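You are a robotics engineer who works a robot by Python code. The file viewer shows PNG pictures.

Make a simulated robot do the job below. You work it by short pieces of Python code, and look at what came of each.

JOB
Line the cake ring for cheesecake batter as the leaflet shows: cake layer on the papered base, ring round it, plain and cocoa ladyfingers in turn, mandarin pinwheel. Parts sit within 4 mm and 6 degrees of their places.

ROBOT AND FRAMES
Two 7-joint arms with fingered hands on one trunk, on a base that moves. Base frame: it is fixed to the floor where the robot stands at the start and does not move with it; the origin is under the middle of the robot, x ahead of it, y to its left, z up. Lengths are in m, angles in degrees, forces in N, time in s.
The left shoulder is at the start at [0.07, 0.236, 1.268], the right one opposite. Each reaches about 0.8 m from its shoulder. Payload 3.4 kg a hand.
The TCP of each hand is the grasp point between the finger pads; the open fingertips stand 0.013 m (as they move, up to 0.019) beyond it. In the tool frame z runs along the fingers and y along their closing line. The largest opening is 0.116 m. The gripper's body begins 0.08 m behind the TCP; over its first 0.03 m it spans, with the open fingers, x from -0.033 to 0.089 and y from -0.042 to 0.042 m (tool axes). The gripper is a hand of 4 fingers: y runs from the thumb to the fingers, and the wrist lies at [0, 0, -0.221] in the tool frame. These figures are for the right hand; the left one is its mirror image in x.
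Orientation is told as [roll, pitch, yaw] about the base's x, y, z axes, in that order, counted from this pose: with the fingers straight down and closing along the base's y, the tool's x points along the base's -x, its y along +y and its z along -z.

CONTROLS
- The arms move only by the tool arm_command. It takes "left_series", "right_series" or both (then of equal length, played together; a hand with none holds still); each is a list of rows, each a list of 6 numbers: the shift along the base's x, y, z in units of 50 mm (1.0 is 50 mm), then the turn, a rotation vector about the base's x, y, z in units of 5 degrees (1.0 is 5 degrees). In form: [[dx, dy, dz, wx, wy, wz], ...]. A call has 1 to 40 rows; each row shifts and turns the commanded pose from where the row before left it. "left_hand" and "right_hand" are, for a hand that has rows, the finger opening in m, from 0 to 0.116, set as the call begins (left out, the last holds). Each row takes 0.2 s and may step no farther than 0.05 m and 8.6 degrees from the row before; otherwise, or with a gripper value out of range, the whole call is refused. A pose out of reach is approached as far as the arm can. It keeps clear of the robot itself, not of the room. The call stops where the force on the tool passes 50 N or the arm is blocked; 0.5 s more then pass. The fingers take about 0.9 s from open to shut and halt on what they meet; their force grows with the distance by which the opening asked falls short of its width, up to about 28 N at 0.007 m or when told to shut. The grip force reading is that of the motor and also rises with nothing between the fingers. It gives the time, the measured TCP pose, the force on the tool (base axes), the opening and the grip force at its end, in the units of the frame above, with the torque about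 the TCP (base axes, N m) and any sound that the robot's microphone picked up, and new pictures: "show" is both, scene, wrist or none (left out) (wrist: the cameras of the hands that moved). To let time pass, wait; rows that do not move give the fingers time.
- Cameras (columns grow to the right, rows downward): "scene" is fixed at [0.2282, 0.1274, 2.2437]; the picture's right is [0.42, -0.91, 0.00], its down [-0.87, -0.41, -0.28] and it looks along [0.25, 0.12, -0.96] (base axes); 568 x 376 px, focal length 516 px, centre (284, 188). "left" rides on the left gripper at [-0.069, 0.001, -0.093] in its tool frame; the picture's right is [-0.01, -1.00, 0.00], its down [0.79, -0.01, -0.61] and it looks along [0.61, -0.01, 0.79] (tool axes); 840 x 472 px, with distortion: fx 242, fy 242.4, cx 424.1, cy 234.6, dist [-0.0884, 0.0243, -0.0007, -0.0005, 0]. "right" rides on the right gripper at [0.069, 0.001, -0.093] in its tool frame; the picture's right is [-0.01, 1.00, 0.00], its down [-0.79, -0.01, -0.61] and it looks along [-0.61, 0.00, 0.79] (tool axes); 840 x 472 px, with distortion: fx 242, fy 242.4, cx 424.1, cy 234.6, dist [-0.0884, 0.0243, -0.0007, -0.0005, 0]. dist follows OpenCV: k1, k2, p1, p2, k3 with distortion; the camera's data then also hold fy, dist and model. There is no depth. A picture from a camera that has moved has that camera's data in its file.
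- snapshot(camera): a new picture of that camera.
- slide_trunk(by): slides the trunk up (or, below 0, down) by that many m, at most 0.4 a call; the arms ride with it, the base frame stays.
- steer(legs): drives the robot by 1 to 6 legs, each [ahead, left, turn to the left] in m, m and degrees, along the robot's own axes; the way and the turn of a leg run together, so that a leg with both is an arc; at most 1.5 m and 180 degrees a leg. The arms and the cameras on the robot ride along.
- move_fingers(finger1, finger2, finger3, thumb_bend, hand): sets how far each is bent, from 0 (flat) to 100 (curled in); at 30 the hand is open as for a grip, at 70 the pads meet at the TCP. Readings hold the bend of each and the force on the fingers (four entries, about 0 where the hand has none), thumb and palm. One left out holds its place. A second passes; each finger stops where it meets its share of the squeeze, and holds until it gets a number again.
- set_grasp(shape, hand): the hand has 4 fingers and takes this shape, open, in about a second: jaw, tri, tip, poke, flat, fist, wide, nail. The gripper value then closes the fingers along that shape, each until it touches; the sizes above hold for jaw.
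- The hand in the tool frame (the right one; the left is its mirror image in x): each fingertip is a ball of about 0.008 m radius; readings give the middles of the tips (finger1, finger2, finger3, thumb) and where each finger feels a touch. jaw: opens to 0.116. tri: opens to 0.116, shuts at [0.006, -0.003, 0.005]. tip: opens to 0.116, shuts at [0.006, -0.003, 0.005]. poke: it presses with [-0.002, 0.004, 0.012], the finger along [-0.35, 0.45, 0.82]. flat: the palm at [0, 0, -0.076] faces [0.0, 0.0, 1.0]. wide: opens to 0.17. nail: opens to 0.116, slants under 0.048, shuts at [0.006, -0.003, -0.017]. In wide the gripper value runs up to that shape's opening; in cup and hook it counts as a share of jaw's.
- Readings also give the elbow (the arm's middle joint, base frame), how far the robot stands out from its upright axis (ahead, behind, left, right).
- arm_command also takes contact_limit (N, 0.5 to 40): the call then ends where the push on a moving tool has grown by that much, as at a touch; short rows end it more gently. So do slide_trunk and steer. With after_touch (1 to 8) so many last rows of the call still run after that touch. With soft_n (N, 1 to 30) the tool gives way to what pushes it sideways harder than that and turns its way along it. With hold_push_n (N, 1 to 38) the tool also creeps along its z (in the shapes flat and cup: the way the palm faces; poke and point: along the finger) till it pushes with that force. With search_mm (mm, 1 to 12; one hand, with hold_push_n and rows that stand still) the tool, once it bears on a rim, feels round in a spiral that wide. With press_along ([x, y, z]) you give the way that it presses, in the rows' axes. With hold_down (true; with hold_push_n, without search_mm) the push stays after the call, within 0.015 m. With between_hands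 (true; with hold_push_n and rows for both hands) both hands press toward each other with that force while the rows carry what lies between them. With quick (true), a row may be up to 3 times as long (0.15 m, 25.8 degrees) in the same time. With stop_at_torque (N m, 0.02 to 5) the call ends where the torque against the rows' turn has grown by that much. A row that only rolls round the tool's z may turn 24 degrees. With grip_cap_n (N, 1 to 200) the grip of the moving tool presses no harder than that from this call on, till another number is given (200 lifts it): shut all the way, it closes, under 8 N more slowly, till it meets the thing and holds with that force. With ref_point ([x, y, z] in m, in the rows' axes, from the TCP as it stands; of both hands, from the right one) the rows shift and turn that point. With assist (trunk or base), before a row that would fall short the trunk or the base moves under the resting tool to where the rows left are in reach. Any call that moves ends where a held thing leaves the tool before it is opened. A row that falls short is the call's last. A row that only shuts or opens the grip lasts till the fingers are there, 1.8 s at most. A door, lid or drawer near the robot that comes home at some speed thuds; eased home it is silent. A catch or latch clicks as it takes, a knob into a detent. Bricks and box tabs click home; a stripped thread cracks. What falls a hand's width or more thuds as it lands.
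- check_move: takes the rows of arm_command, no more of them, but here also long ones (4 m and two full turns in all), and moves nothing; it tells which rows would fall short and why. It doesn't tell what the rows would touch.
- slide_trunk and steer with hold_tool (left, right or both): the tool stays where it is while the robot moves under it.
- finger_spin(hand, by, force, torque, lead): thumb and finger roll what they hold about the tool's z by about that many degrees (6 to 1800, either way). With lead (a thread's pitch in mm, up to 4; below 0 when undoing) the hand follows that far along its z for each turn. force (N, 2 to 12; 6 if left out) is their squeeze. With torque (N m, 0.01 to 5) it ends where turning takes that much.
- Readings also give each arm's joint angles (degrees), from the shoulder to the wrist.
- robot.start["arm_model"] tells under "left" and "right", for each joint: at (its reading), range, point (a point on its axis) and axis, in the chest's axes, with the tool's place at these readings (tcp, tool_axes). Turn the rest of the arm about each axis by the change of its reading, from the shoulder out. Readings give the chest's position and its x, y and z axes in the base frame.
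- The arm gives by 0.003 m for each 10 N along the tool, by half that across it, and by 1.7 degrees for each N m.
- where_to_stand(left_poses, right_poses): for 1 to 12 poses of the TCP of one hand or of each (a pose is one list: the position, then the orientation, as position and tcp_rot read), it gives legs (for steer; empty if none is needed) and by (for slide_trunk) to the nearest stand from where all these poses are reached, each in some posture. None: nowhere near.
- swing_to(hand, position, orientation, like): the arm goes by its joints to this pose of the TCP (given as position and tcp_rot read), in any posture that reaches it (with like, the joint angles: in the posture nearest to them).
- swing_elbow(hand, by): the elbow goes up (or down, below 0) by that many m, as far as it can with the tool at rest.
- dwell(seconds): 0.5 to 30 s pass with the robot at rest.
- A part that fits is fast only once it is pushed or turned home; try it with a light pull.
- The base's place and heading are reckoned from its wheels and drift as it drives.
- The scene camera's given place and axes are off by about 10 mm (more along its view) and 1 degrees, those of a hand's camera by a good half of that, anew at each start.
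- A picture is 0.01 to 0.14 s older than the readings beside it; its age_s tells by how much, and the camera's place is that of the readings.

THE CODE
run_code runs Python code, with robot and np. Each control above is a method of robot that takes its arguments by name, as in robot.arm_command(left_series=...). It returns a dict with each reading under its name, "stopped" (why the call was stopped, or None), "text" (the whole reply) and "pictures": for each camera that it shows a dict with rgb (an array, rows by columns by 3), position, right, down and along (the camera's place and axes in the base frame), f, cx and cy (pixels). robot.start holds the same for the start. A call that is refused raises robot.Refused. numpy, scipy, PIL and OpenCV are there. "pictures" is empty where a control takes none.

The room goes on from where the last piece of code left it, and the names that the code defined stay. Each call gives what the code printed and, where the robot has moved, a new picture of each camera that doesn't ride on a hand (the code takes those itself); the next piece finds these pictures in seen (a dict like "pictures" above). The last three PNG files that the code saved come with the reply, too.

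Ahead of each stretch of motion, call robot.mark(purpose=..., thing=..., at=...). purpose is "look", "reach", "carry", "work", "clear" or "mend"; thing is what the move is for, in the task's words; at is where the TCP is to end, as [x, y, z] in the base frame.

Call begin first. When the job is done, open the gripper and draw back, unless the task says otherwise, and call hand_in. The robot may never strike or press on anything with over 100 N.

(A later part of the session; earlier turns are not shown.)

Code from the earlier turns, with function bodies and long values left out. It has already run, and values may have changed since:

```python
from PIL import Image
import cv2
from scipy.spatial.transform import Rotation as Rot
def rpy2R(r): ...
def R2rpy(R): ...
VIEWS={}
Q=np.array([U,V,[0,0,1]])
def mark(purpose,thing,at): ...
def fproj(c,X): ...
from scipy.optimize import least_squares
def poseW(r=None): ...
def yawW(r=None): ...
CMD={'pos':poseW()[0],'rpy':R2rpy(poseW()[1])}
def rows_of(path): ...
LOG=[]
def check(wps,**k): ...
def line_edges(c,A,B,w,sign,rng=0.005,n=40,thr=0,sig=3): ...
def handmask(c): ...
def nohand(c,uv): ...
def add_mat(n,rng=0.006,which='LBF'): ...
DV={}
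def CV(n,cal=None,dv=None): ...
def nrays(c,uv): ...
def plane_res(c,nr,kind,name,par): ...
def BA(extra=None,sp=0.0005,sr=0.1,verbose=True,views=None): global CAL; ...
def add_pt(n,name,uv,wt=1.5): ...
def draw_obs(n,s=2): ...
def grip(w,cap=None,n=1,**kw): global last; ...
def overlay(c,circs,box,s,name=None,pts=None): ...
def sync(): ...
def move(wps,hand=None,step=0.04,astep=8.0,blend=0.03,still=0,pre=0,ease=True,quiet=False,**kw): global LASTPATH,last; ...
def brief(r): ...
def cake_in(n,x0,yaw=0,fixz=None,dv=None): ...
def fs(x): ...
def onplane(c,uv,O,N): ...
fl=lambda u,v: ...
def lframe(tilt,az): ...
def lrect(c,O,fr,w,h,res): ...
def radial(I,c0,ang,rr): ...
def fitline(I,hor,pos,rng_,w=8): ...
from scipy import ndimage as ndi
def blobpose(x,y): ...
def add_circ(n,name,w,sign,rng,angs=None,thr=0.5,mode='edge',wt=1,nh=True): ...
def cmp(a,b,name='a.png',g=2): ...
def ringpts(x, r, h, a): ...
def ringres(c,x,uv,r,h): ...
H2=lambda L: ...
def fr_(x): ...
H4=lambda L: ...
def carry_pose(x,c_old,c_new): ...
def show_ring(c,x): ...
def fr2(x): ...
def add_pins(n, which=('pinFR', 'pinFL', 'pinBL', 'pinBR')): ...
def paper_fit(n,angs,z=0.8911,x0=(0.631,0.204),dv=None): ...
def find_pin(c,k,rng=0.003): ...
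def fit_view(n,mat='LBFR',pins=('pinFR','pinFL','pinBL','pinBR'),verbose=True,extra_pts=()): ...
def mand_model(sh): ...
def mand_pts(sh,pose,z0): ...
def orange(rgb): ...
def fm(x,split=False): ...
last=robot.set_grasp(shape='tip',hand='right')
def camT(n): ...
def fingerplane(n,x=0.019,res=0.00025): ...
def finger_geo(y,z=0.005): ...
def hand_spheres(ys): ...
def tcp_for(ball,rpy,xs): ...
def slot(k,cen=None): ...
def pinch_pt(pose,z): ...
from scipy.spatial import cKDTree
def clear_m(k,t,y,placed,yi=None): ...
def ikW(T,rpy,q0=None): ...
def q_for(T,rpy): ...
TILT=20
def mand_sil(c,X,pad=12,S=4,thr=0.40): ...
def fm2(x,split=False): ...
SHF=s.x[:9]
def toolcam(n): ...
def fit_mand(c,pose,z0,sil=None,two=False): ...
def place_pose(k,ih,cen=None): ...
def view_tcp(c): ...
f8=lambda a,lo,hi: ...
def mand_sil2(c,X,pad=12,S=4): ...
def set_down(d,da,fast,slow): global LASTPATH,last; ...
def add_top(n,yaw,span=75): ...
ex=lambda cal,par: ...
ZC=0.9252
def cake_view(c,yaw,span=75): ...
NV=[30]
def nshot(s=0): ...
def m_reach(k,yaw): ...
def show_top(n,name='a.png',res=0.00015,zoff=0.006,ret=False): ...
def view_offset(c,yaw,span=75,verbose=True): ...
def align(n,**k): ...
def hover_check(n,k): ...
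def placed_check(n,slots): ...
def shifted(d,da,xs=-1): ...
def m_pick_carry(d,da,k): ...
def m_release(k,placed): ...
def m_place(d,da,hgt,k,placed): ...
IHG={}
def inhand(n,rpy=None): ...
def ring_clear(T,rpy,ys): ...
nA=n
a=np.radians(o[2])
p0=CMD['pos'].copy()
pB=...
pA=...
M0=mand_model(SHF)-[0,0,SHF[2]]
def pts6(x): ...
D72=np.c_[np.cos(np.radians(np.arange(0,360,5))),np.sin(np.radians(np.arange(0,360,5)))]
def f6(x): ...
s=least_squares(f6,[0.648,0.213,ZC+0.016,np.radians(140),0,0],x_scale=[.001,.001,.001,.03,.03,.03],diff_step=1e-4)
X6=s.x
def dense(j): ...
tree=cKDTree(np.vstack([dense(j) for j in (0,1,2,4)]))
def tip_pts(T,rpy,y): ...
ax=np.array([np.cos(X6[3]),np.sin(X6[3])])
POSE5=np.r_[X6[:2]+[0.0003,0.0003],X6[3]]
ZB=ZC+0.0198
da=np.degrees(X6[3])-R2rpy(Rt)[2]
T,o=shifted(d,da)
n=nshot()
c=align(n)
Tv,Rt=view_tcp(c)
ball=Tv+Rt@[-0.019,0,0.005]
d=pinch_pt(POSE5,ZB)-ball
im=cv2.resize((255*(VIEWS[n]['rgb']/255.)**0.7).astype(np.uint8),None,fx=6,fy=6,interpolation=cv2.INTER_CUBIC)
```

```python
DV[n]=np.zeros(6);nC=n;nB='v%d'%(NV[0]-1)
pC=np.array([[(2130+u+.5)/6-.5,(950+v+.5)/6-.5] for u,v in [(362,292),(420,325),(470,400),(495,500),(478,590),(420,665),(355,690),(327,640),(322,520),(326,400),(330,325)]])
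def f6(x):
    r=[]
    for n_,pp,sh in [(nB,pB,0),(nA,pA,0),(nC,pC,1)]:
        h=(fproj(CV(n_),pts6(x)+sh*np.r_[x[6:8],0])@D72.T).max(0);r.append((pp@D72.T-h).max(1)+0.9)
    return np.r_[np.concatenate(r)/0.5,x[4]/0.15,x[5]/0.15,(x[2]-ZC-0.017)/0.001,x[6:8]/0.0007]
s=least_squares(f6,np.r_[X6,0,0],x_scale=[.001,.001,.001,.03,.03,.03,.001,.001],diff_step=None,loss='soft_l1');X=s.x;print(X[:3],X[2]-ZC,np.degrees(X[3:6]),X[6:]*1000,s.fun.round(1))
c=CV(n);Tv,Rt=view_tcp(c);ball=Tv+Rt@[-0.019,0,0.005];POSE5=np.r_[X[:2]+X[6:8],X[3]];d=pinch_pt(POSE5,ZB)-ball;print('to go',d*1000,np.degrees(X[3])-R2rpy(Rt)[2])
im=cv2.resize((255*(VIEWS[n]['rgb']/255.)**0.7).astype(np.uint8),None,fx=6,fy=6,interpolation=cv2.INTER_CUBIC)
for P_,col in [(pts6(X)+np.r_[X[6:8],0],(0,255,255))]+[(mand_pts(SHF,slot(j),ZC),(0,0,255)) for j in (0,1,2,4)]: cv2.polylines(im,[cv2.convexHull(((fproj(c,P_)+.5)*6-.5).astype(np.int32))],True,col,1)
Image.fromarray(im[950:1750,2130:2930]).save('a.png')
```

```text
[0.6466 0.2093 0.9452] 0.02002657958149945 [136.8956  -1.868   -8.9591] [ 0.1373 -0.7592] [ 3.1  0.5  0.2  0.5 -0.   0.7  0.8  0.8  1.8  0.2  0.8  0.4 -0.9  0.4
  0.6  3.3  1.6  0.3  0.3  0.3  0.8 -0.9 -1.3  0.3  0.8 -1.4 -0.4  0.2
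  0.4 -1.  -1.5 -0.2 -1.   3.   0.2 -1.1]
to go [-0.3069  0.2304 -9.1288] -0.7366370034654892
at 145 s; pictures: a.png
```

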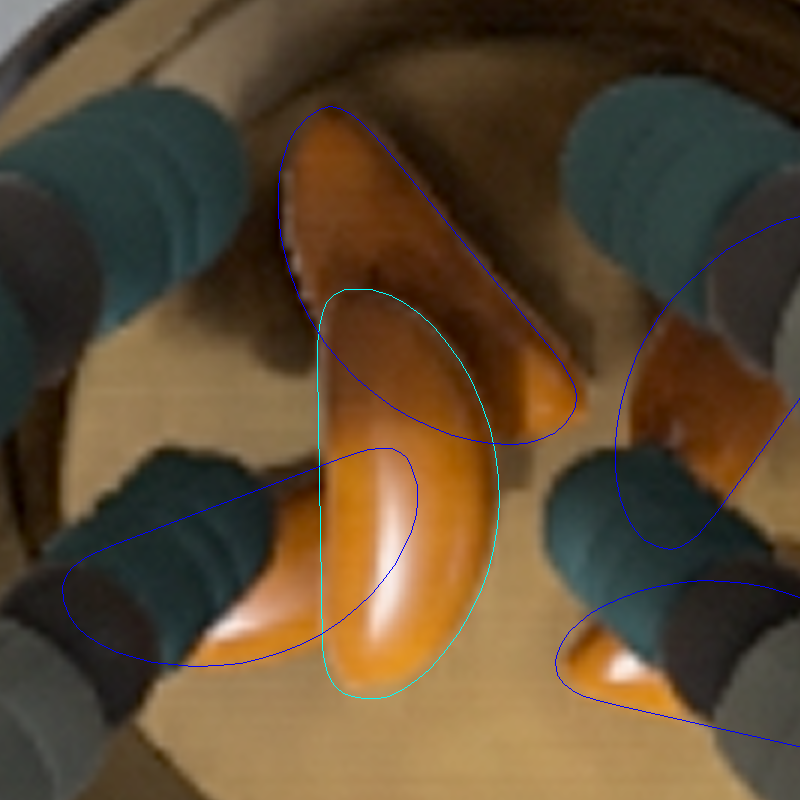

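```python
T,o=shifted(d+[0,0,0.0002],-0.5)
move([(T,o)],step=0.004)
assert max(last['right_finger forces'])<1.0
grip(0.004,cap=1.5,n=1)
n1=nshot()
mark('carry','mandarin segment',np.r_[place_pose(3,np.array([-0.0196,-0.001,0]))[0],ZC+0.0206])
move([(CMD['pos']+[0,0,0.007],o)],step=0.005,ease=False);print(last['right_fingertips'])
n2=nshot()
Image.fromarray((255*(np.hstack([cv2.resize(VIEWS[k]['rgb'][160:310,350:500],None,fx=6,fy=6,interpolation=cv2.INTER_CUBIC) for k in(n1,n2)])/255.)**0.7).astype(np.uint8)).save('a.png')
```

```text
rows 4 err mm [-0.6  0.4  1.4]
t 146.6 stop None | pos [0.6583 0.1981 0.9561] rpy [ -0.5  20.  137. ] F [-0.4  0.1 -0.1] T [0.02 0.   0.01] gap 0.0239 gf 0.0 [0.0, 0.0, 0.1, 0.1, 0.0, 0.1] q [  96.   55. -104.  128.   69.  -89. -152.]
t 147.7 stop None | pos [0.6583 0.1981 0.956 ] rpy [ -0.5  20.  137. ] F [0.6 0.6 0.2] T [-0.02  0.03  0.  ] gap 0.0113 gf 1.6 [0.0, 1.7, 1.7, 0.1, 0.0, 0.1] q [  96.   55. -104.  128.   69.  -89. -152.]
    right_touch: [-, [-0.0199, 0.008, 0.0054], [-0.0188, -0.0086, 0.0067], -]
tips [[0.0192, 0.0107, 0.004], [-0.0189, 0.0149, 0.005], [-0.0186, -0.0157, 0.0047], [0.0178, -0.0122, 0.0034]]
rows 2 err mm [ 0.1 -2.2  1.4]
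t 148.5 stop None | pos [0.6589 0.1955 0.9631] rpy [ -0.5  20.  137. ] F [-0.6 -0.2  0.3] T [ 0.02 -0.01  0.04] gap 0.0117 gf 1.5 [0.0, 1.4, 1.4, 0.0, 0.0, 0.0] q [  97.   55. -104.  128.   70.  -90. -152.]
    right_touch: [-, [-0.0185, 0.0093, 0.0065], [-0.0189, -0.0082, 0.0067], -]
[[0.0192, 0.0107, 0.004], [-0.0189, 0.0149, 0.005], [-0.0189, -0.0158, 0.0051], [0.0178, -0.0122, 0.0034]]
at 149 s; pictures: scene, a.png
```

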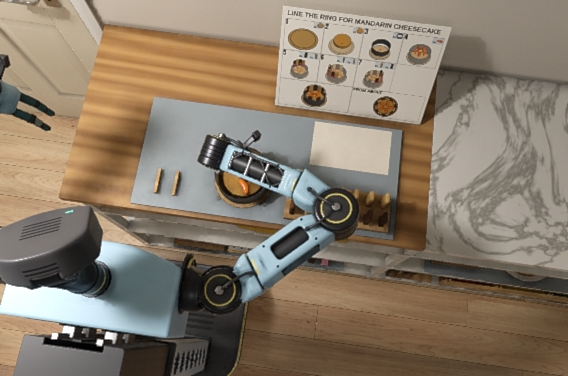

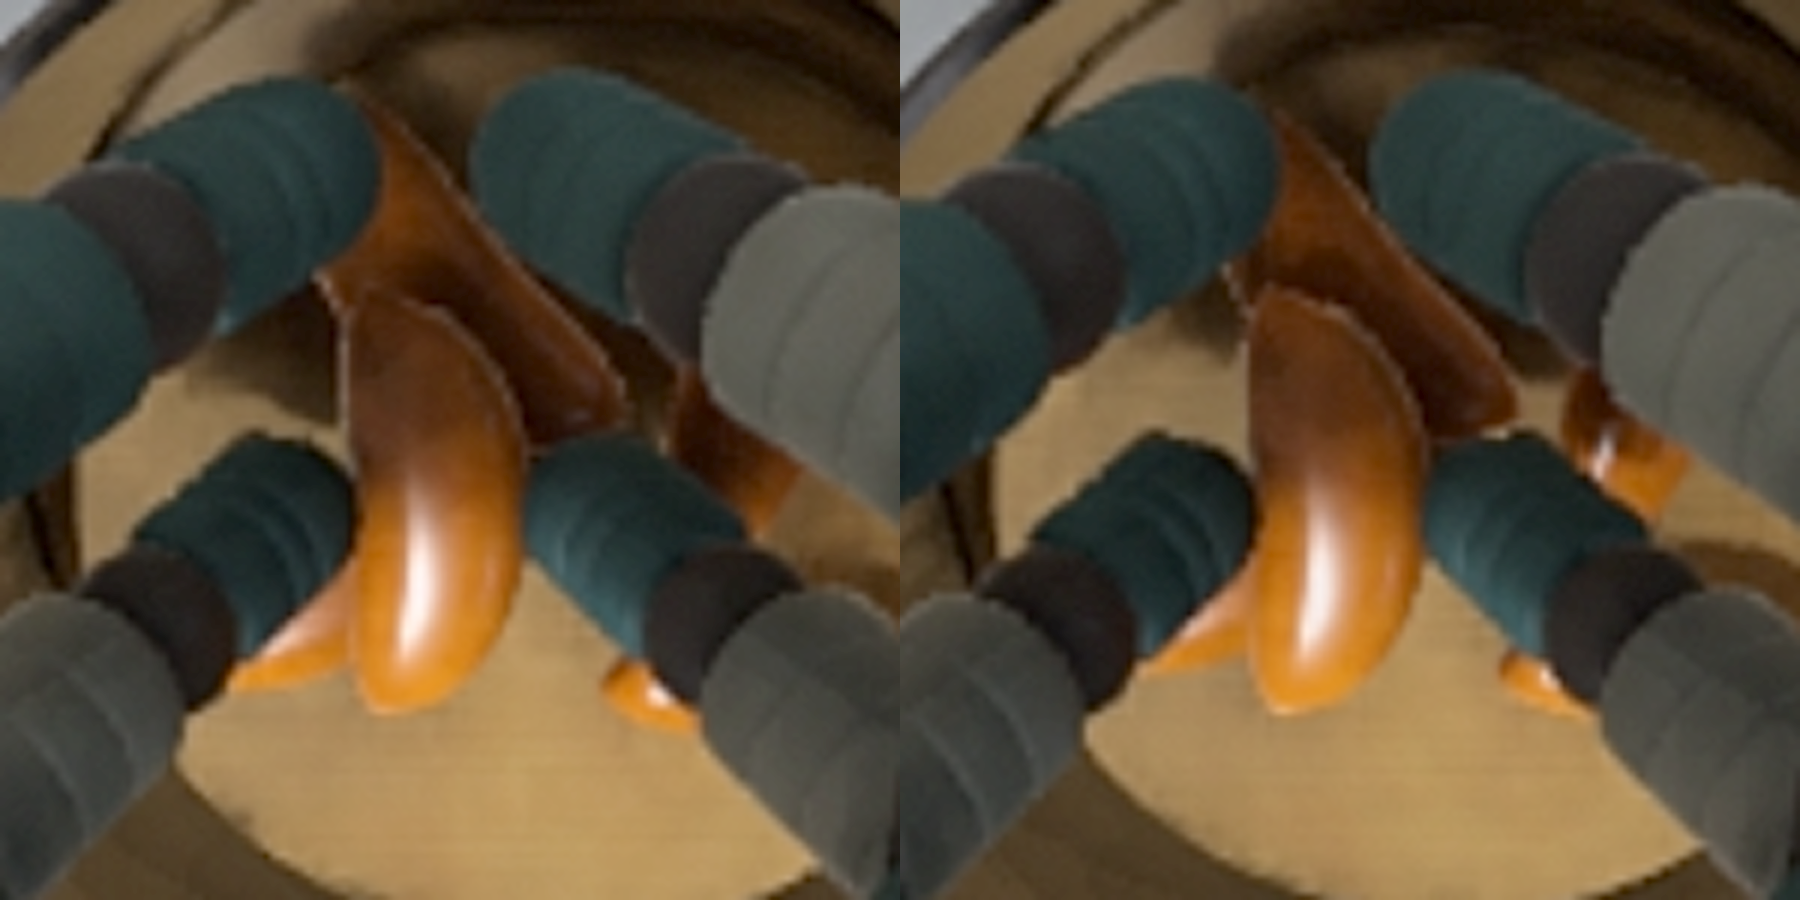

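```python
print(CMD)
print(last['text'][:2500])
print(place_pose(3,np.array([-0.0196,-0.001,0])))
```

```text
{'pos': array([0.6589, 0.1977, 0.9617]), 'rpy': array([  0.    ,  20.    , 137.2175])}
time_s: 148.5
left_position: [0.3966, 0.8674, 1.1484]
left_tcp_rot: [0.0, 0.1, 17.3]
left_force: [-0.1, -0.2, 0.8]
left_ft_torque: [-0.02, 0.03, 0.05]
left_finger_gap: 0.1159
left_grasp_force: 0.0
left_shape: jaw
left_bend: [30.0, 30.0, 30.0, 30.0]
left_finger forces: [0.0, 0.1, 0.1, 0.0, 0.0, 0.0]
left_fingertips: [[-0.0191, 0.0658, 0.0057], [0.0187, 0.0657, 0.0049], [0.0189, -0.0658, 0.0045], [-0.0201, -0.0664, 0.0044]]
left_joint angles: [-13.6, 124.1, 30.0, 111.6, 125.4, -89.0, 124.5]
left_elbow: [0.0948, 0.93, 1.3601]
right_position: [0.573, 0.3796, 0.9631]
right_tcp_rot: [-0.5, 20.0, 154.0]
right_force: [-0.5, -0.4, 0.3]
right_ft_torque: [0.02, 0.0, 0.04]
right_finger_gap: 0.0117
right_grasp_force: 1.5
right_shape: tip
right_bend: [68.0, 65.0, 65.0, 66.0]
right_finger forces: [0.0, 1.4, 1.4, 0.0, 0.0, 0.0]
right_fingertips: [[0.0192, 0.0107, 0.004], [-0.0189, 0.0149, 0.005], [-0.0189, -0.0158, 0.0051], [0.0178, -0.0122, 0.0034]]
right_touch: [-, [-0.0185, 0.0093, 0.0065], [-0.0189, -0.0082, 0.0067], -]
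right_joint angles: [97.0, 54.8, -103.8, 128.3, 70.0, -89.8, -152.2]
right_elbow: [0.4745, 0.1114, 1.2179]
right joints allow a turn about the tool's z of: [330.0, -20.0]
trunk travel left (down, up): [-0.713, 0.227]
robot x, y, heading: [0.1015, 0.4606, 17.4]
stands out: [0.495, 0.263, 0.532, 0.509]
chest position: [0.1079, 0.46, 1.203]
chest axes: [[0.9547, 0.2974, -0.0022], [-0.2975, 0.9547, -0.0003], [0.002, 0.0009, 1.0]]
(array([0.5959, 0.2431]), np.float64(140.7))
at 149 s; pictures: none, as the robot has not moved
```

```python
print(IHG)
for k in range(5): print(k,slot(k))
for p,o,r in LOG[-25:]:
    print(r['time_s'],np.round(p,4),np.round(o,1),np.round((Q@r['right_position']-p)*1000,1),r['right_finger_gap'])
n=nshot();print(n);Image.fromarray(VIEWS[n]['rgb']).resize((1680,944),Image.BICUBIC).save('a.png')
```

```text
{'r': (array([ 0.0152, -0.0009,  0.0153]), 0.27, np.float64(-1.53), array([ 0.0161,  0.    , -0.0112]))}
0 [ 0.6291  0.1743 -1.3142]
1 [ 0.6594  0.1954 -0.0576]
2 [0.6486 0.2307 1.199 ]
3 [0.6117 0.2315 2.4557]
4 [ 0.5997  0.1966 -2.5709]
95.1 [0.6399 0.1982 0.995 ] [ 0.  20.  -4.3] [-0.2  1.2 -1.3] 0.0189
97.2 [0.7576 0.389  0.9256] [ 0.  20.  -4.7] [ 0.6  3.2 -0.4] 0.0261
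99.2 [0.7563 0.3863 0.9123] [ 0.  20.  -4.8] [-1.3  1.2 -2. ] 0.0263
108.8 [0.6413 0.2133 0.9628] [ 0.  20.  69.3] [ 1.2 -0.5 -2.5] 0.0139
110.1 [0.6406 0.212  0.948 ] [ 0. 20. 70.] [-1.2 -0.6 -0.5] 0.0139
112.2 [0.6393 0.2083 0.995 ] [ 0. 20. 70.] [-0.2 -0.2 -1.4] 0.0185
114.2 [0.7405 0.0783 0.9256] [ 0.  20.  64.6] [-2.1 -1.7 -1.4] 0.0262
115.3 [0.7417 0.0788 0.9133] [ 0.  20.  64.2] [-0.5  0.4 -0.4] 0.0262
124.0 [0.6228 0.2207 0.9628] [  0.   20.  140.2] [-0.8 -1.6 -1. ] 0.0081
125.1 [0.6258 0.2177 1.    ] [  0.   20.  140.2] [-0.5 -1.4 -2. ] 0.0081
127.5 [0.7615 0.129  0.9416] [ 0. 20. 94.] [-1.8 -1.9 -0.4] 0.116
128.9 [0.7586 0.131  0.917 ] [ 0. 20. 94.] [-0.8 -1.4 -1.1] 0.116
129.8 [0.7586 0.131  0.917 ] [ 0. 20. 94.] [-0.6 -1.4 -1. ] 0.0924
130.6 [0.7586 0.131  0.914 ] [ 0. 20. 94.] [-0.7 -0.6 -2. ] 0.0669
132.4 [0.7586 0.131  0.914 ] [ 0. 20. 94.] [-0.7 -0.6 -2. ] 0.0305
133.2 [0.7504 0.1304 0.914 ] [ 0.  20.  88.6] [-1.1 -2.  -0.9] 0.0309
134.6 [0.7504 0.1304 0.91  ] [ 0.  20.  88.6] [-0.9 -0.6  0.6] 0.0309
137.2 [0.7504 0.1304 0.9266] [ 0.  20.  88.6] [-1.2 -1.8  0.5] 0.0088
138.6 [0.7504 0.1304 0.9094] [ 0.  20.  88.6] [-0.5 -0.2  1.8] 0.0082
140.1 [0.7504 0.1304 0.9264] [ 0.  20.  88.6] [-2.  -1.   0.8] 0.0084
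142.9 [0.6236 0.2225 0.9638] [  0.   20.  139.8] [-3.2 -0.3 -0.2] 0.0022
144.2 [0.6496 0.2006 0.9918] [  0.   20.  139.8] [-1.  -0.2  1.1] 0.0382
145.4 [0.6593 0.1976 0.9636] [  0.   20.  137.7] [ 0.  -0.9  1.9] 0.0239
146.6 [0.6589 0.1977 0.9547] [  0.   20.  137.2] [-0.6  0.4  1.4] 0.0239
148.5 [0.6589 0.1977 0.9617] [  0.   20.  137.2] [ 0.1 -2.2  1.4] 0.0117
v60
at 151 s; pictures: a.png
```

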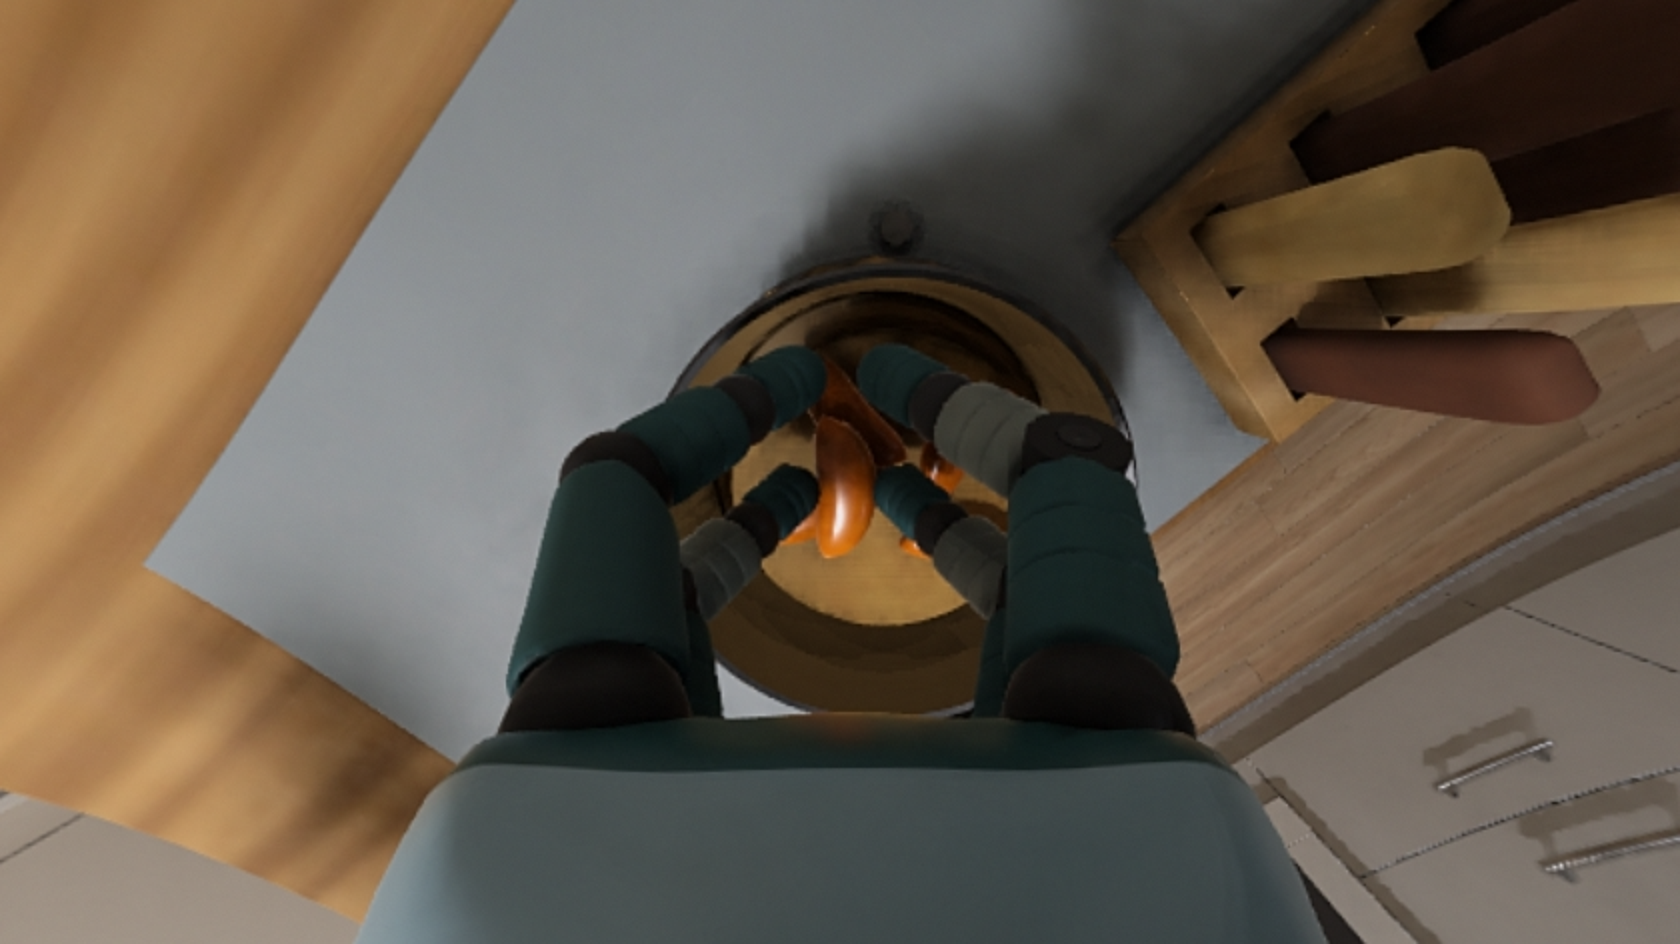

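```python
p,yaw=place_pose(3,np.array([0.0156,-0.001,0]));print(p,yaw)
T=np.array([p[0]+0.001,p[1]+0.0007,0.9600])
mark('carry','mandarin segment',[T[0],T[1],0.9465])
move([((CMD['pos']+T)/2+[0,0,0.004],[0,20,139]),(T,[0,20,yaw])],step=0.015,blend=0.02)
n=nshot();IHG.clear()
try: print(hover_check(n,3))
except Exception as e: print(e)
Image.fromarray(VIEWS[n]['rgb'][60:400,250:600]).resize((1050,1020),Image.BICUBIC).save('b.png');show_top(n)
```

```text
[0.6232 0.2208] 140.7
rows 4 err mm [-0.2 -0.7  1.7]
t 151.9 stop None | pos [0.6239 0.2208 0.9617] rpy [ -0.4  20.2 140.6] F [-0.3  0.1 -0.8] T [ 0.01 -0.03  0.01] gap 0.0117 gf 2.2 [0.0, 1.4, 1.4, 0.1, 0.1, 0.0] q [  96.   52. -105.  135.   69.  -91. -146.]
    right_touch: [-, [-0.0197, 0.0093, 0.0061], [-0.0203, -0.009, 0.0071], -]
view offset mm [-0.4 -1.1  0.2] res 0.15 57 75
in hand [ 0.2 -1.6] 1.4 0.59 1.33 | to go mm [ 1.1 -2.2] deg -1.4 height over cake mm 16.0
(array([ 0.0011, -0.0022]), np.float64(-1.422041532480364), np.float64(0.01603245401218345))
at 152 s; pictures: scene, b.png, a.png
```

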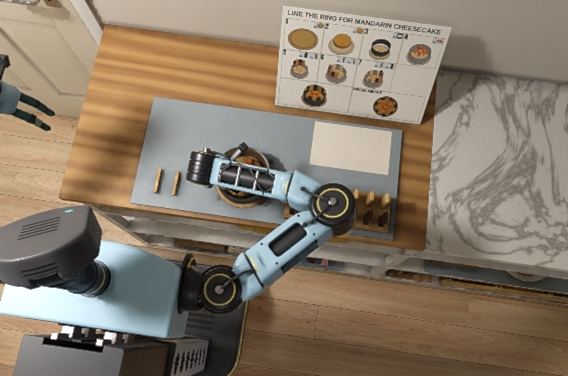

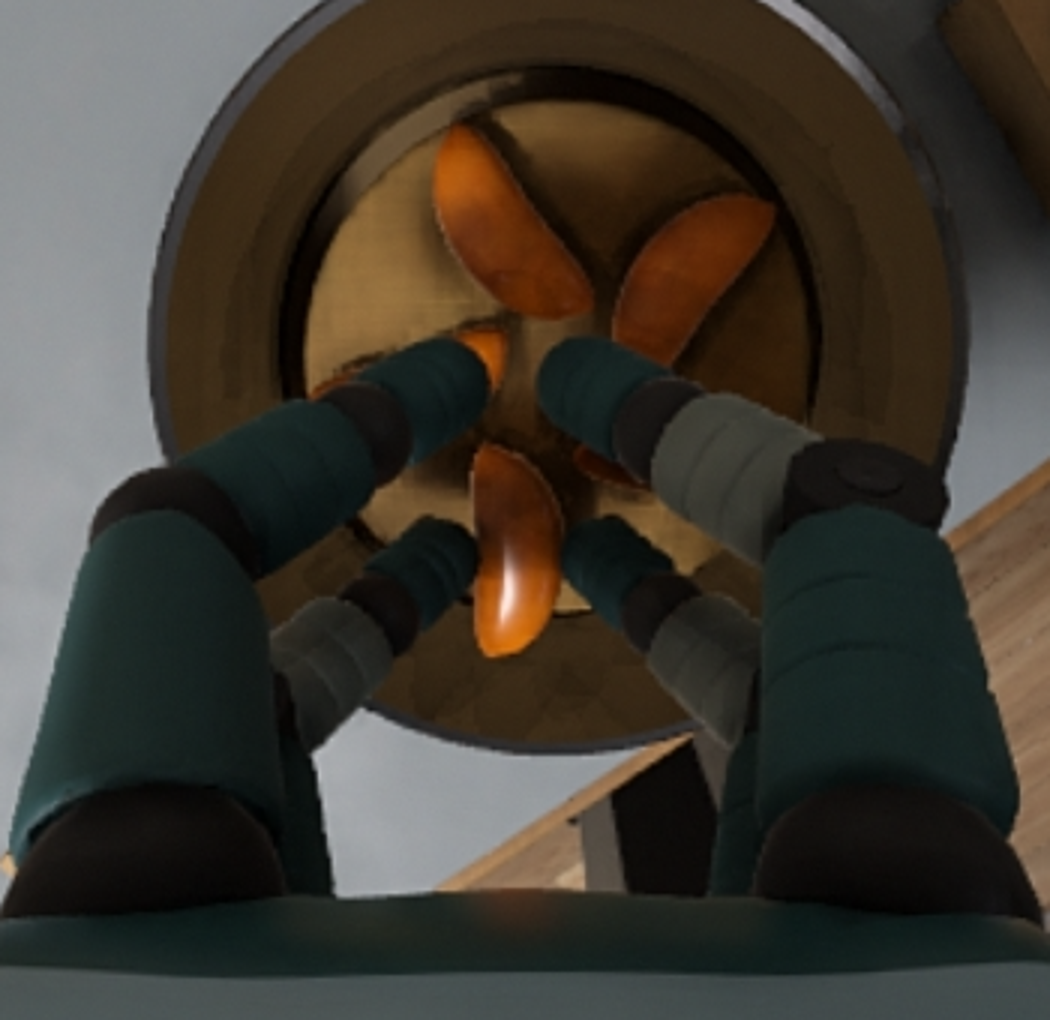

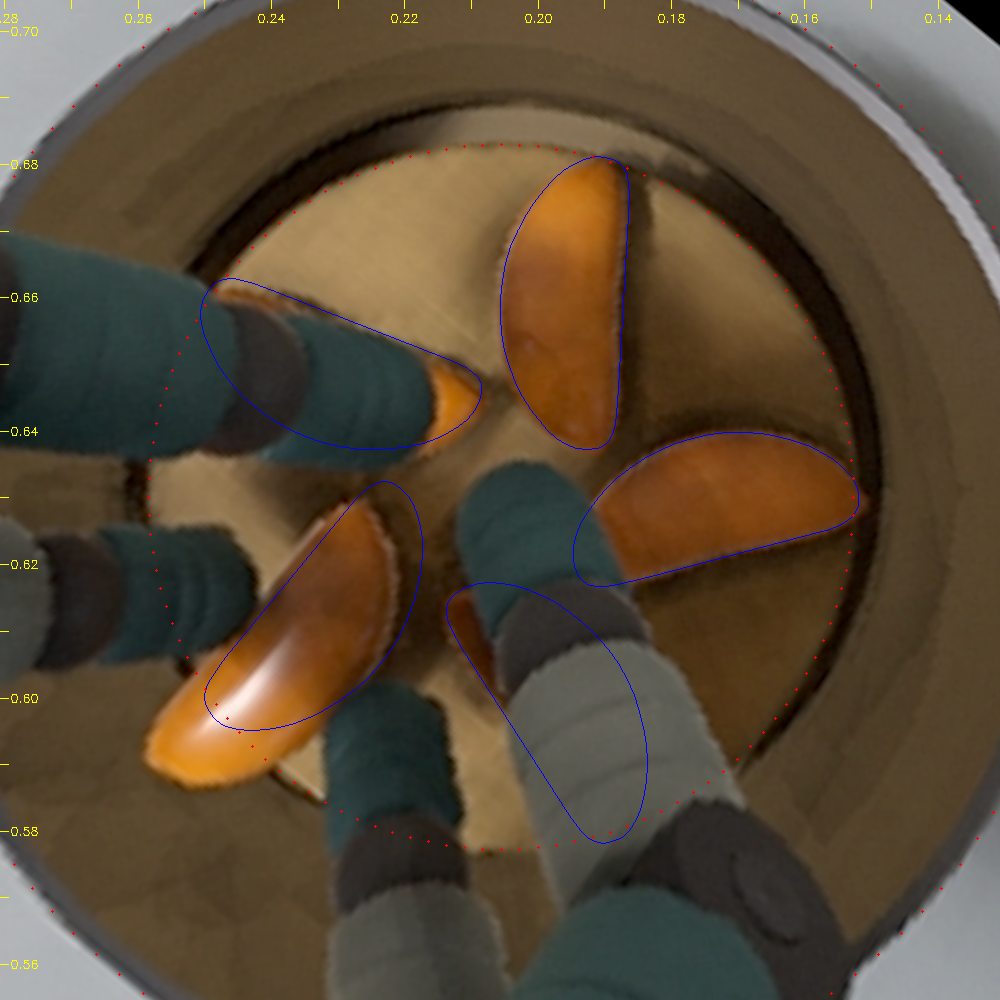

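```python
T,o=shifted(np.array([0.0012,-0.0020,-0.0145]),-1.0)
move([(T+[0,0,0.006],o),(T,o)],step=0.005,blend=0.003)
n=nshot()
print(hover_check(n,3))
Image.fromarray(VIEWS[n]['rgb'][60:400,250:600]).resize((1050,1020),Image.BICUBIC).save('b.png');show_top(n)
```

```text
rows 4 err mm [-0.6 -1.   0.6]
t 155.1 stop None | pos [0.6246 0.2183 0.9461] rpy [ -0.3  19.9 139.5] F [ 0.5  0.2 -0.4] T [-0.02 -0.04  0.04] gap 0.0117 gf 1.1 [0.0, 1.5, 1.4, 0.0, 0.1, 0.1] q [  94.   52. -106.  134.   66.  -90. -146.]
    right_touch: [-, [-0.0189, 0.0094, 0.0059], [-0.02, -0.0096, 0.0064], -]
view offset mm [ 0.2  0.  -0.5] res 0.17 59 72
in hand [ 1.1 -1.3] -0.5 0.37 0.2 | to go mm [ 0.3 -0.3] deg 1.8 height over cake mm 1.4
(array([ 0.0003, -0.0003]), np.float64(1.7840820762127692), np.float64(0.0014259030422485441))
at 155 s; pictures: scene, b.png, a.png
```

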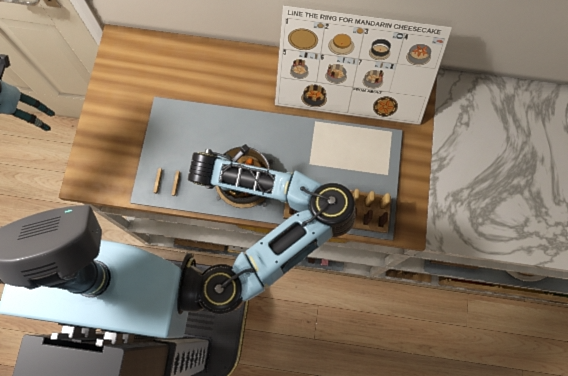

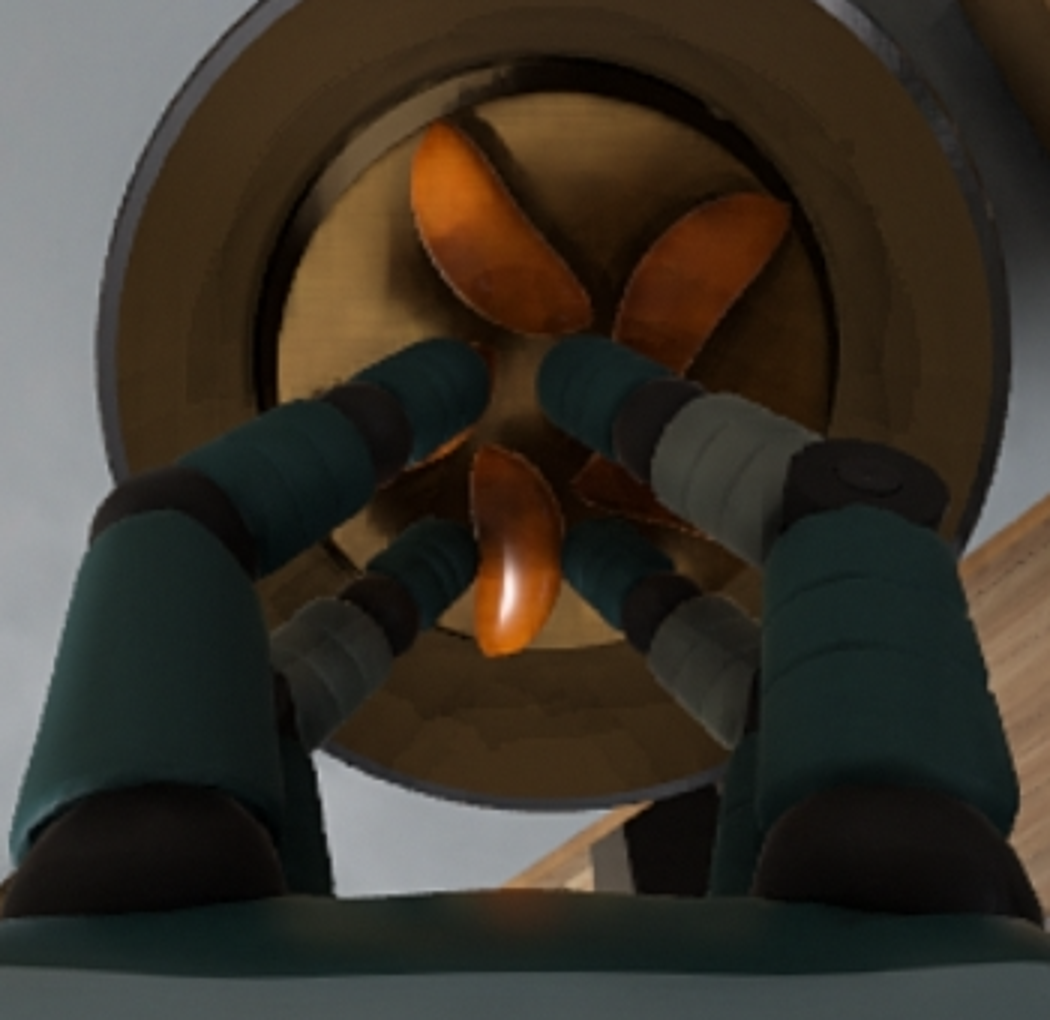

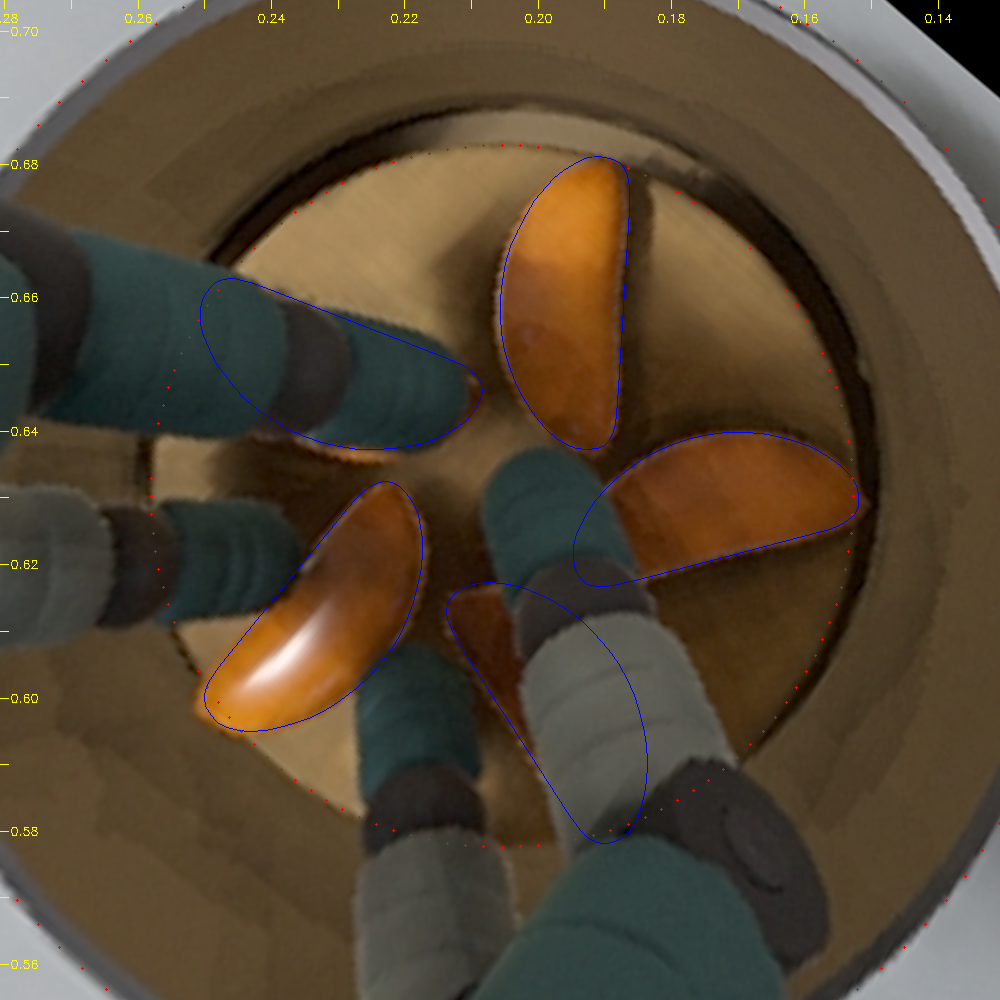

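```python
m_release(3,[0,1,2,3,4])
```

```text
t 156.1 stop None | pos [0.6246 0.2184 0.9461] rpy [ -0.3  19.9 139.5] F [-0.2 -0.2  0. ] T [-0.   -0.01  0.02] gap 0.0176 gf 0.1 [0.0, 0.0, 0.0, 0.0, 0.0, 0.1] q [  94.   52. -106.  134.   66.  -90. -146.]
tips [[0.0187, 0.0167, 0.0049], [-0.0196, 0.0174, 0.0052], [-0.0195, -0.0165, 0.0046], [0.018, -0.016, 0.0048]]
rows 4 err mm [-0.9 -0.1  1.1]
t 157.4 stop None | pos [0.6273 0.2166 0.9961] rpy [ -0.4  20.  139.6] F [ 0.1 -0.4  0.5] T [-0.02 -0.    0.  ] gap 0.018 gf 0.0 [0.1, 0.0, 0.0, 0.1, 0.1, 0.0] q [ 100.   54. -100.  135.   75.  -94. -149.]
view offset mm [0.2 0.8 0.5] res 0.17 47 66
slot 0 off along/across mm 8.0 -0.1 deg -24.5 fit 0.81 -1.79
slot 1 off along/across mm -1.3 0.7 deg -0.1 fit 0.41 0.78
2 not seen
slot 3 off along/across mm 0.4 -0.0 deg -3.7 fit 0.26 0.85
4 not seen
at 157 s; pictures: scene, a.png
```

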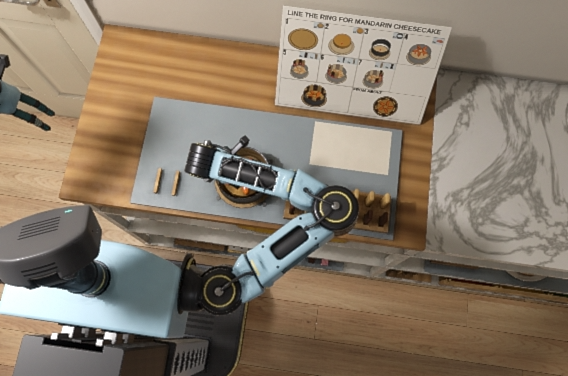

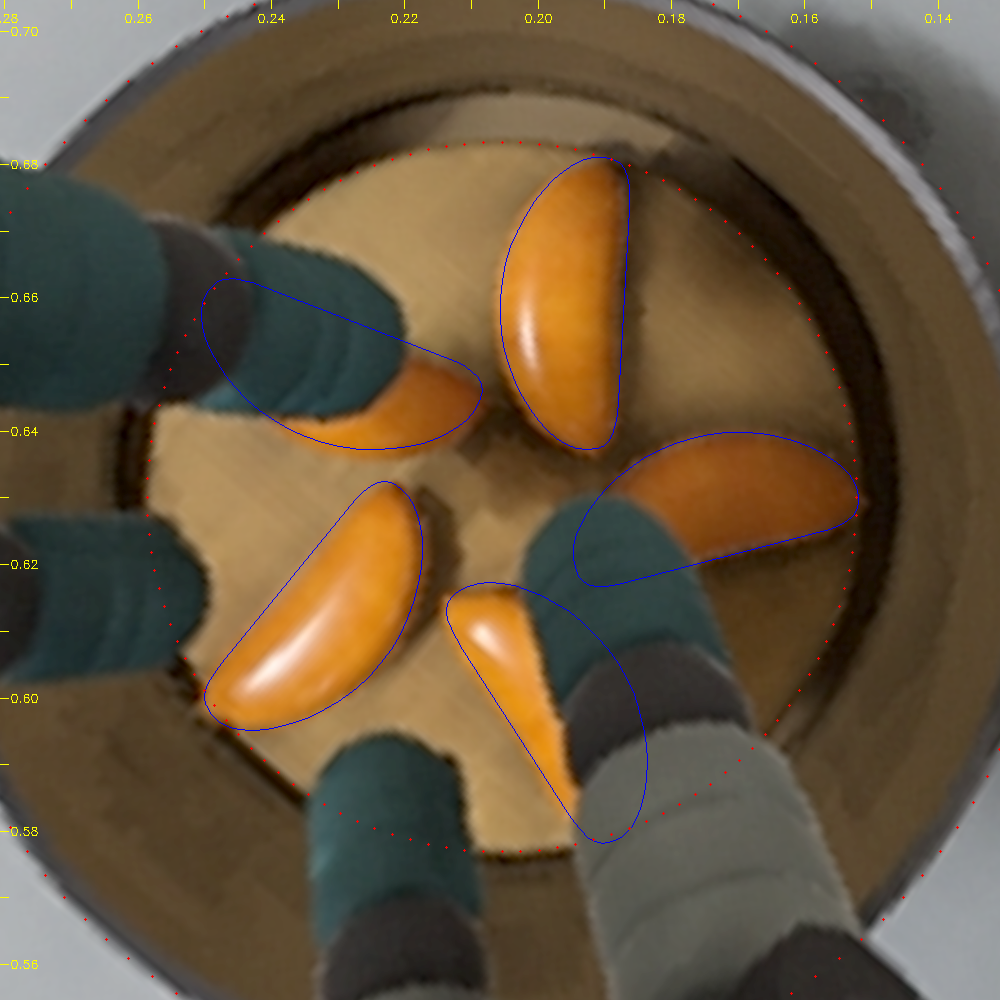

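```python
rc=np.array([0.59,-0.06,0.95])
for n in VIEWS:
    try:
        c=CV(n);T,Rt=view_tcp(c);p=fproj(c,np.array([[0.59,0.06,0.98],[0.59,-0.18,0.98]]))
        print(n,np.round(c['position'],3),np.round(R2rpy(Rt)),np.round(p).tolist(),n in DV)
    except Exception as e: print(n,e)
```

```text
v1 [0.574 0.389 1.236] [-0.  0.  0.] [[68.0, 81.0], [-710.0, -47.0]] True
v1w [0.574 0.387 1.235] [-0.  0.  0.] [[70.0, 82.0], [-701.0, -44.0]] False
v2 [0.573 0.388 1.177] [-0.  0.  0.] [[-89.0, 70.0], [-2489.0, -299.0]] True
v3 [0.555 0.473 1.099] [ -0.  -0. -60.] [[300.0, 395.0], [277.0, 431.0]] True
v4 [0.555 0.476 1.019] [ -0.  -0. -60.] [[274.0, 471.0], [255.0, 488.0]] True
v5 [0.555 0.476 1.019] [ -0.  -0. -60.] [[274.0, 471.0], [255.0, 488.0]] False
v6 [0.558 0.203 1.048] [-0.  0.  0.] [[-62.0, 185.0], [-20490.0, -449.0]] True
v7 [0.56  0.203 1.013] [0. 0. 0.] [[-1654.0, 314.0], [-263558.0, 5740.0]] True
v8 [0.558 0.203 1.013] [-0.  0.  0.] [[-1475.0, 320.0], [-227295.0, 5638.0]] True
v9 [0.558 0.205 1.104] [-0.  0.  0.] [[149.0, 143.0], [-1867.0, -40.0]] True
v10 [ 0.764 -0.119  1.015] [  0. -45.  -0.] [[185.0, 315.0], [511.0, 315.0]] False
v11 [ 0.655 -0.083  1.102] [-0. -0. -0.] [[2277.0, -1434.0], [-266.0, -646.0]] True
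v12 [ 0.656 -0.083  1.041] [-0. -0. -0.] [[16543008.0, -10704590.0], [-2845710.0, -2555203.0]] True
v13 [ 0.656 -0.082  1.053] [-0. -0. -0.] [[388071.0, -272127.0], [-85725.0, -82355.0]] False
v14 [ 0.655 -0.082  1.06 ] [-0. -0. -0.] [[101831.0, -73441.0], [-23092.0, -23266.0]] True
v15 [ 0.656 -0.1    1.047] [-0. -0. -0.] [[5187914.0, -3122773.0], [-310567.0, -351231.0]] True
v16 [ 0.655 -0.099  1.058] [-0. -0. -0.] [[257937.0, -164512.0], [-19608.0, -23614.0]] True
v17 [0.557 0.205 1.067] [-0. -0. -0.] [[57.0, 171.0], [-7018.0, -188.0]] False
v18 [0.557 0.205 1.067] [-0. -0. -0.] [[57.0, 171.0], [-7018.0, -188.0]] False
v19 [0.544 0.207 1.052] [ 0. -9. -0.] [[13.0, 183.0], [-10628.0, -192.0]] False
v20 [0.544 0.207 1.04 ] [ 0. -9. -0.] [[-54.0, 203.0], [-17343.0, -42.0]] False
v21 [0.544 0.207 1.042] [ 0. -9. -0.] [[-48.0, 199.0], [-16840.0, -98.0]] False
v22 [0.558 0.209 1.104] [-0. -0. -0.] [[145.0, 143.0], [-1698.0, -19.0]] True
v23 [0.558 0.208 1.105] [-0. -0. -0.] [[150.0, 142.0], [-1582.0, -11.0]] False
v24 [0.794 0.234 1.056] [ -1.  -0. -83.] [[94.0, 341.0], [235.0, 431.0]] True
v25 [0.798 0.21  1.033] [ -0.  20. -83.] [[-629.0, 708.0], [-127.0, 946.0]] True
v26 [0.798 0.21  1.035] [ -1.  20. -83.] [[-567.0, 681.0], [-115.0, 932.0]] False
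v27 [0.797 0.21  1.049] [ -1.  20. -83.] [[-218.0, 511.0], [0.0, 775.0]] False
v28 [0.642 0.223 1.074] [  -0.   20. -146.] [[609.0, 404.0], [936.0, 610.0]] True
v29 [0.642 0.222 1.069] [  -0.   20. -146.] [[614.0, 412.0], [968.0, 636.0]] True
v30 [0.647 0.225 1.117] [  -0.   20. -146.] [[565.0, 356.0], [757.0, 473.0]] True
v31 [0.789 0.416 1.047] [ -0.  20. 176.] [[3268.0, 1306.0], [37963.0, 7664.0]] False
v32 [0.789 0.417 1.035] [ -0.  20. 175.] [[5605.0, 2182.0], [77619.0, 15262.0]] False
v33 [0.619 0.224 1.085] [ -1.  20. -76.] [[320.0, 412.0], [293.0, 586.0]] True
v34 [0.618 0.223 1.07 ] [ -0.  20. -75.] [[305.0, 434.0], [272.0, 627.0]] True
v35 [0.617 0.226 1.117] [ -0.  20. -75.] [[334.0, 373.0], [307.0, 528.0]] True
v36 [0.823 0.259 1.046] [  -1.   20. -127.] [[326.0, 632.0], [525.0, 803.0]] False
v37 [0.824 0.256 1.034] [  -1.   20. -127.] [[312.0, 692.0], [541.0, 888.0]] False
v38 [0.61  0.202 1.085] [-0. 20. -4.] [[94.0, 140.0], [-3464.0, -6.0]] True
v39 [0.611 0.202 1.07 ] [-0. 20. -4.] [[26.0, 136.0], [-6932.0, -66.0]] True
v40 [0.607 0.203 1.116] [-0. 20. -4.] [[173.0, 155.0], [-881.0, 145.0]] True
v41 [0.726 0.396 1.048] [-0. 20. -5.] [[-793036.0, -274218.0], [-3460489.0, -584470.0]] False
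v42 [0.723 0.391 1.034] [-0. 20. -5.] [[-6511546.0, -2167397.0], [-18479610.0, -2949793.0]] False
v43 [0.628 0.183 1.084] [-0. 20. 69.] [[369.0, -681.0], [499580821.0, 1887426211.0]] True
v44 [0.627 0.182 1.069] [-0. 20. 70.] [[312.0, -1739.0], [2599666.0, 10033933.0]] True
v45 [0.626 0.179 1.117] [-0. 20. 70.] [[403.0, -161.0], [-1168491.0, -4633349.0]] True
v46 [0.724 0.049 1.047] [-0. 20. 65.] [[1699.0, -446.0], [-610474.0, 8097998.0]] False
v47 [0.726 0.05  1.035] [-0. 20. 64.] [[5088.0, -2197.0], [-33533.0, 467881.0]] False
v48 [0.646 0.198 1.085] [ -0.  20. 140.] [[820.0, 20.0], [592348.0, -411743.0]] True
v49 [0.761 0.094 1.064] [-0. 20. 94.] [[1247.0, 6.0], [-10990975331771.0, 16154307828879.0]] False
v50 [0.76  0.098 1.035] [-0. 20. 94.] [[6831.0, -1369.0], [-488643.0, 711764.0]] False
v51 [0.747 0.099 1.034] [-0. 20. 88.] [[8990.0, -3019.0], [-167320.0, 329989.0]] False
v52 [0.748 0.097 1.05 ] [-0. 20. 88.] [[2212.0, -488.0], [-3150325.0, 6260583.0]] False
v53 [0.748 0.098 1.035] [-0. 20. 88.] [[8288.0, -2711.0], [-182674.0, 357363.0]] False
v54 [0.747 0.098 1.05 ] [-0. 20. 88.] [[2250.0, -506.0], [-3252836.0, 6460309.0]] False
v55 [0.645 0.2   1.087] [ -0.  20. 140.] [[818.0, 10.0], [578684.0, -412035.0]] True
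v56 [0.673 0.178 1.116] [ -0.  20. 140.] [[683.0, 135.0], [16326.0, -9784.0]] True
v57 [0.682 0.173 1.088] [ -0.  20. 138.] [[751.0, 139.0], [120669.0, -73943.0]] True
v58 [0.681 0.174 1.079] [ -1.  20. 137.] [[798.0, 128.0], [451320.0, -281034.0]] False
v59 [0.681 0.173 1.086] [ -1.  20. 137.] [[762.0, 135.0], [175417.0, -109696.0]] False
v60 [0.681 0.173 1.086] [ -1.  20. 137.] [[763.0, 135.0], [176113.0, -110120.0]] False
v61 [0.646 0.2   1.084] [ -0.  20. 141.] [[834.0, 20.0], [551804.0, -371498.0]] True
v62 [0.648 0.197 1.07 ] [ -0.  20. 139.] [[981.0, -48.0], [6345238.0, -4366399.0]] True
v63 [0.65  0.195 1.119] [ -0.  20. 140.] [[689.0, 80.0], [24247.0, -16870.0]] True
at 157 s; pictures: none, as the robot has not moved
```

```python
def big(n,box,s,gam=0.7):
    a=VIEWS[n]['rgb'][box[1]:box[3],box[0]:box[2]];a=(255*(a/255.)**gam).astype(np.uint8)
    return Image.fromarray(a).resize(((box[2]-box[0])*s,(box[3]-box[1])*s),Image.BICUBIC)
big('v10',(0,0,840,472),2).save('a.png');big('v40',(0,0,420,300),4).save('b.png');big('v63',(480,0,840,300),4).save('c.png')
```

```text
at 157 s; pictures: a.png, b.png, c.png
```

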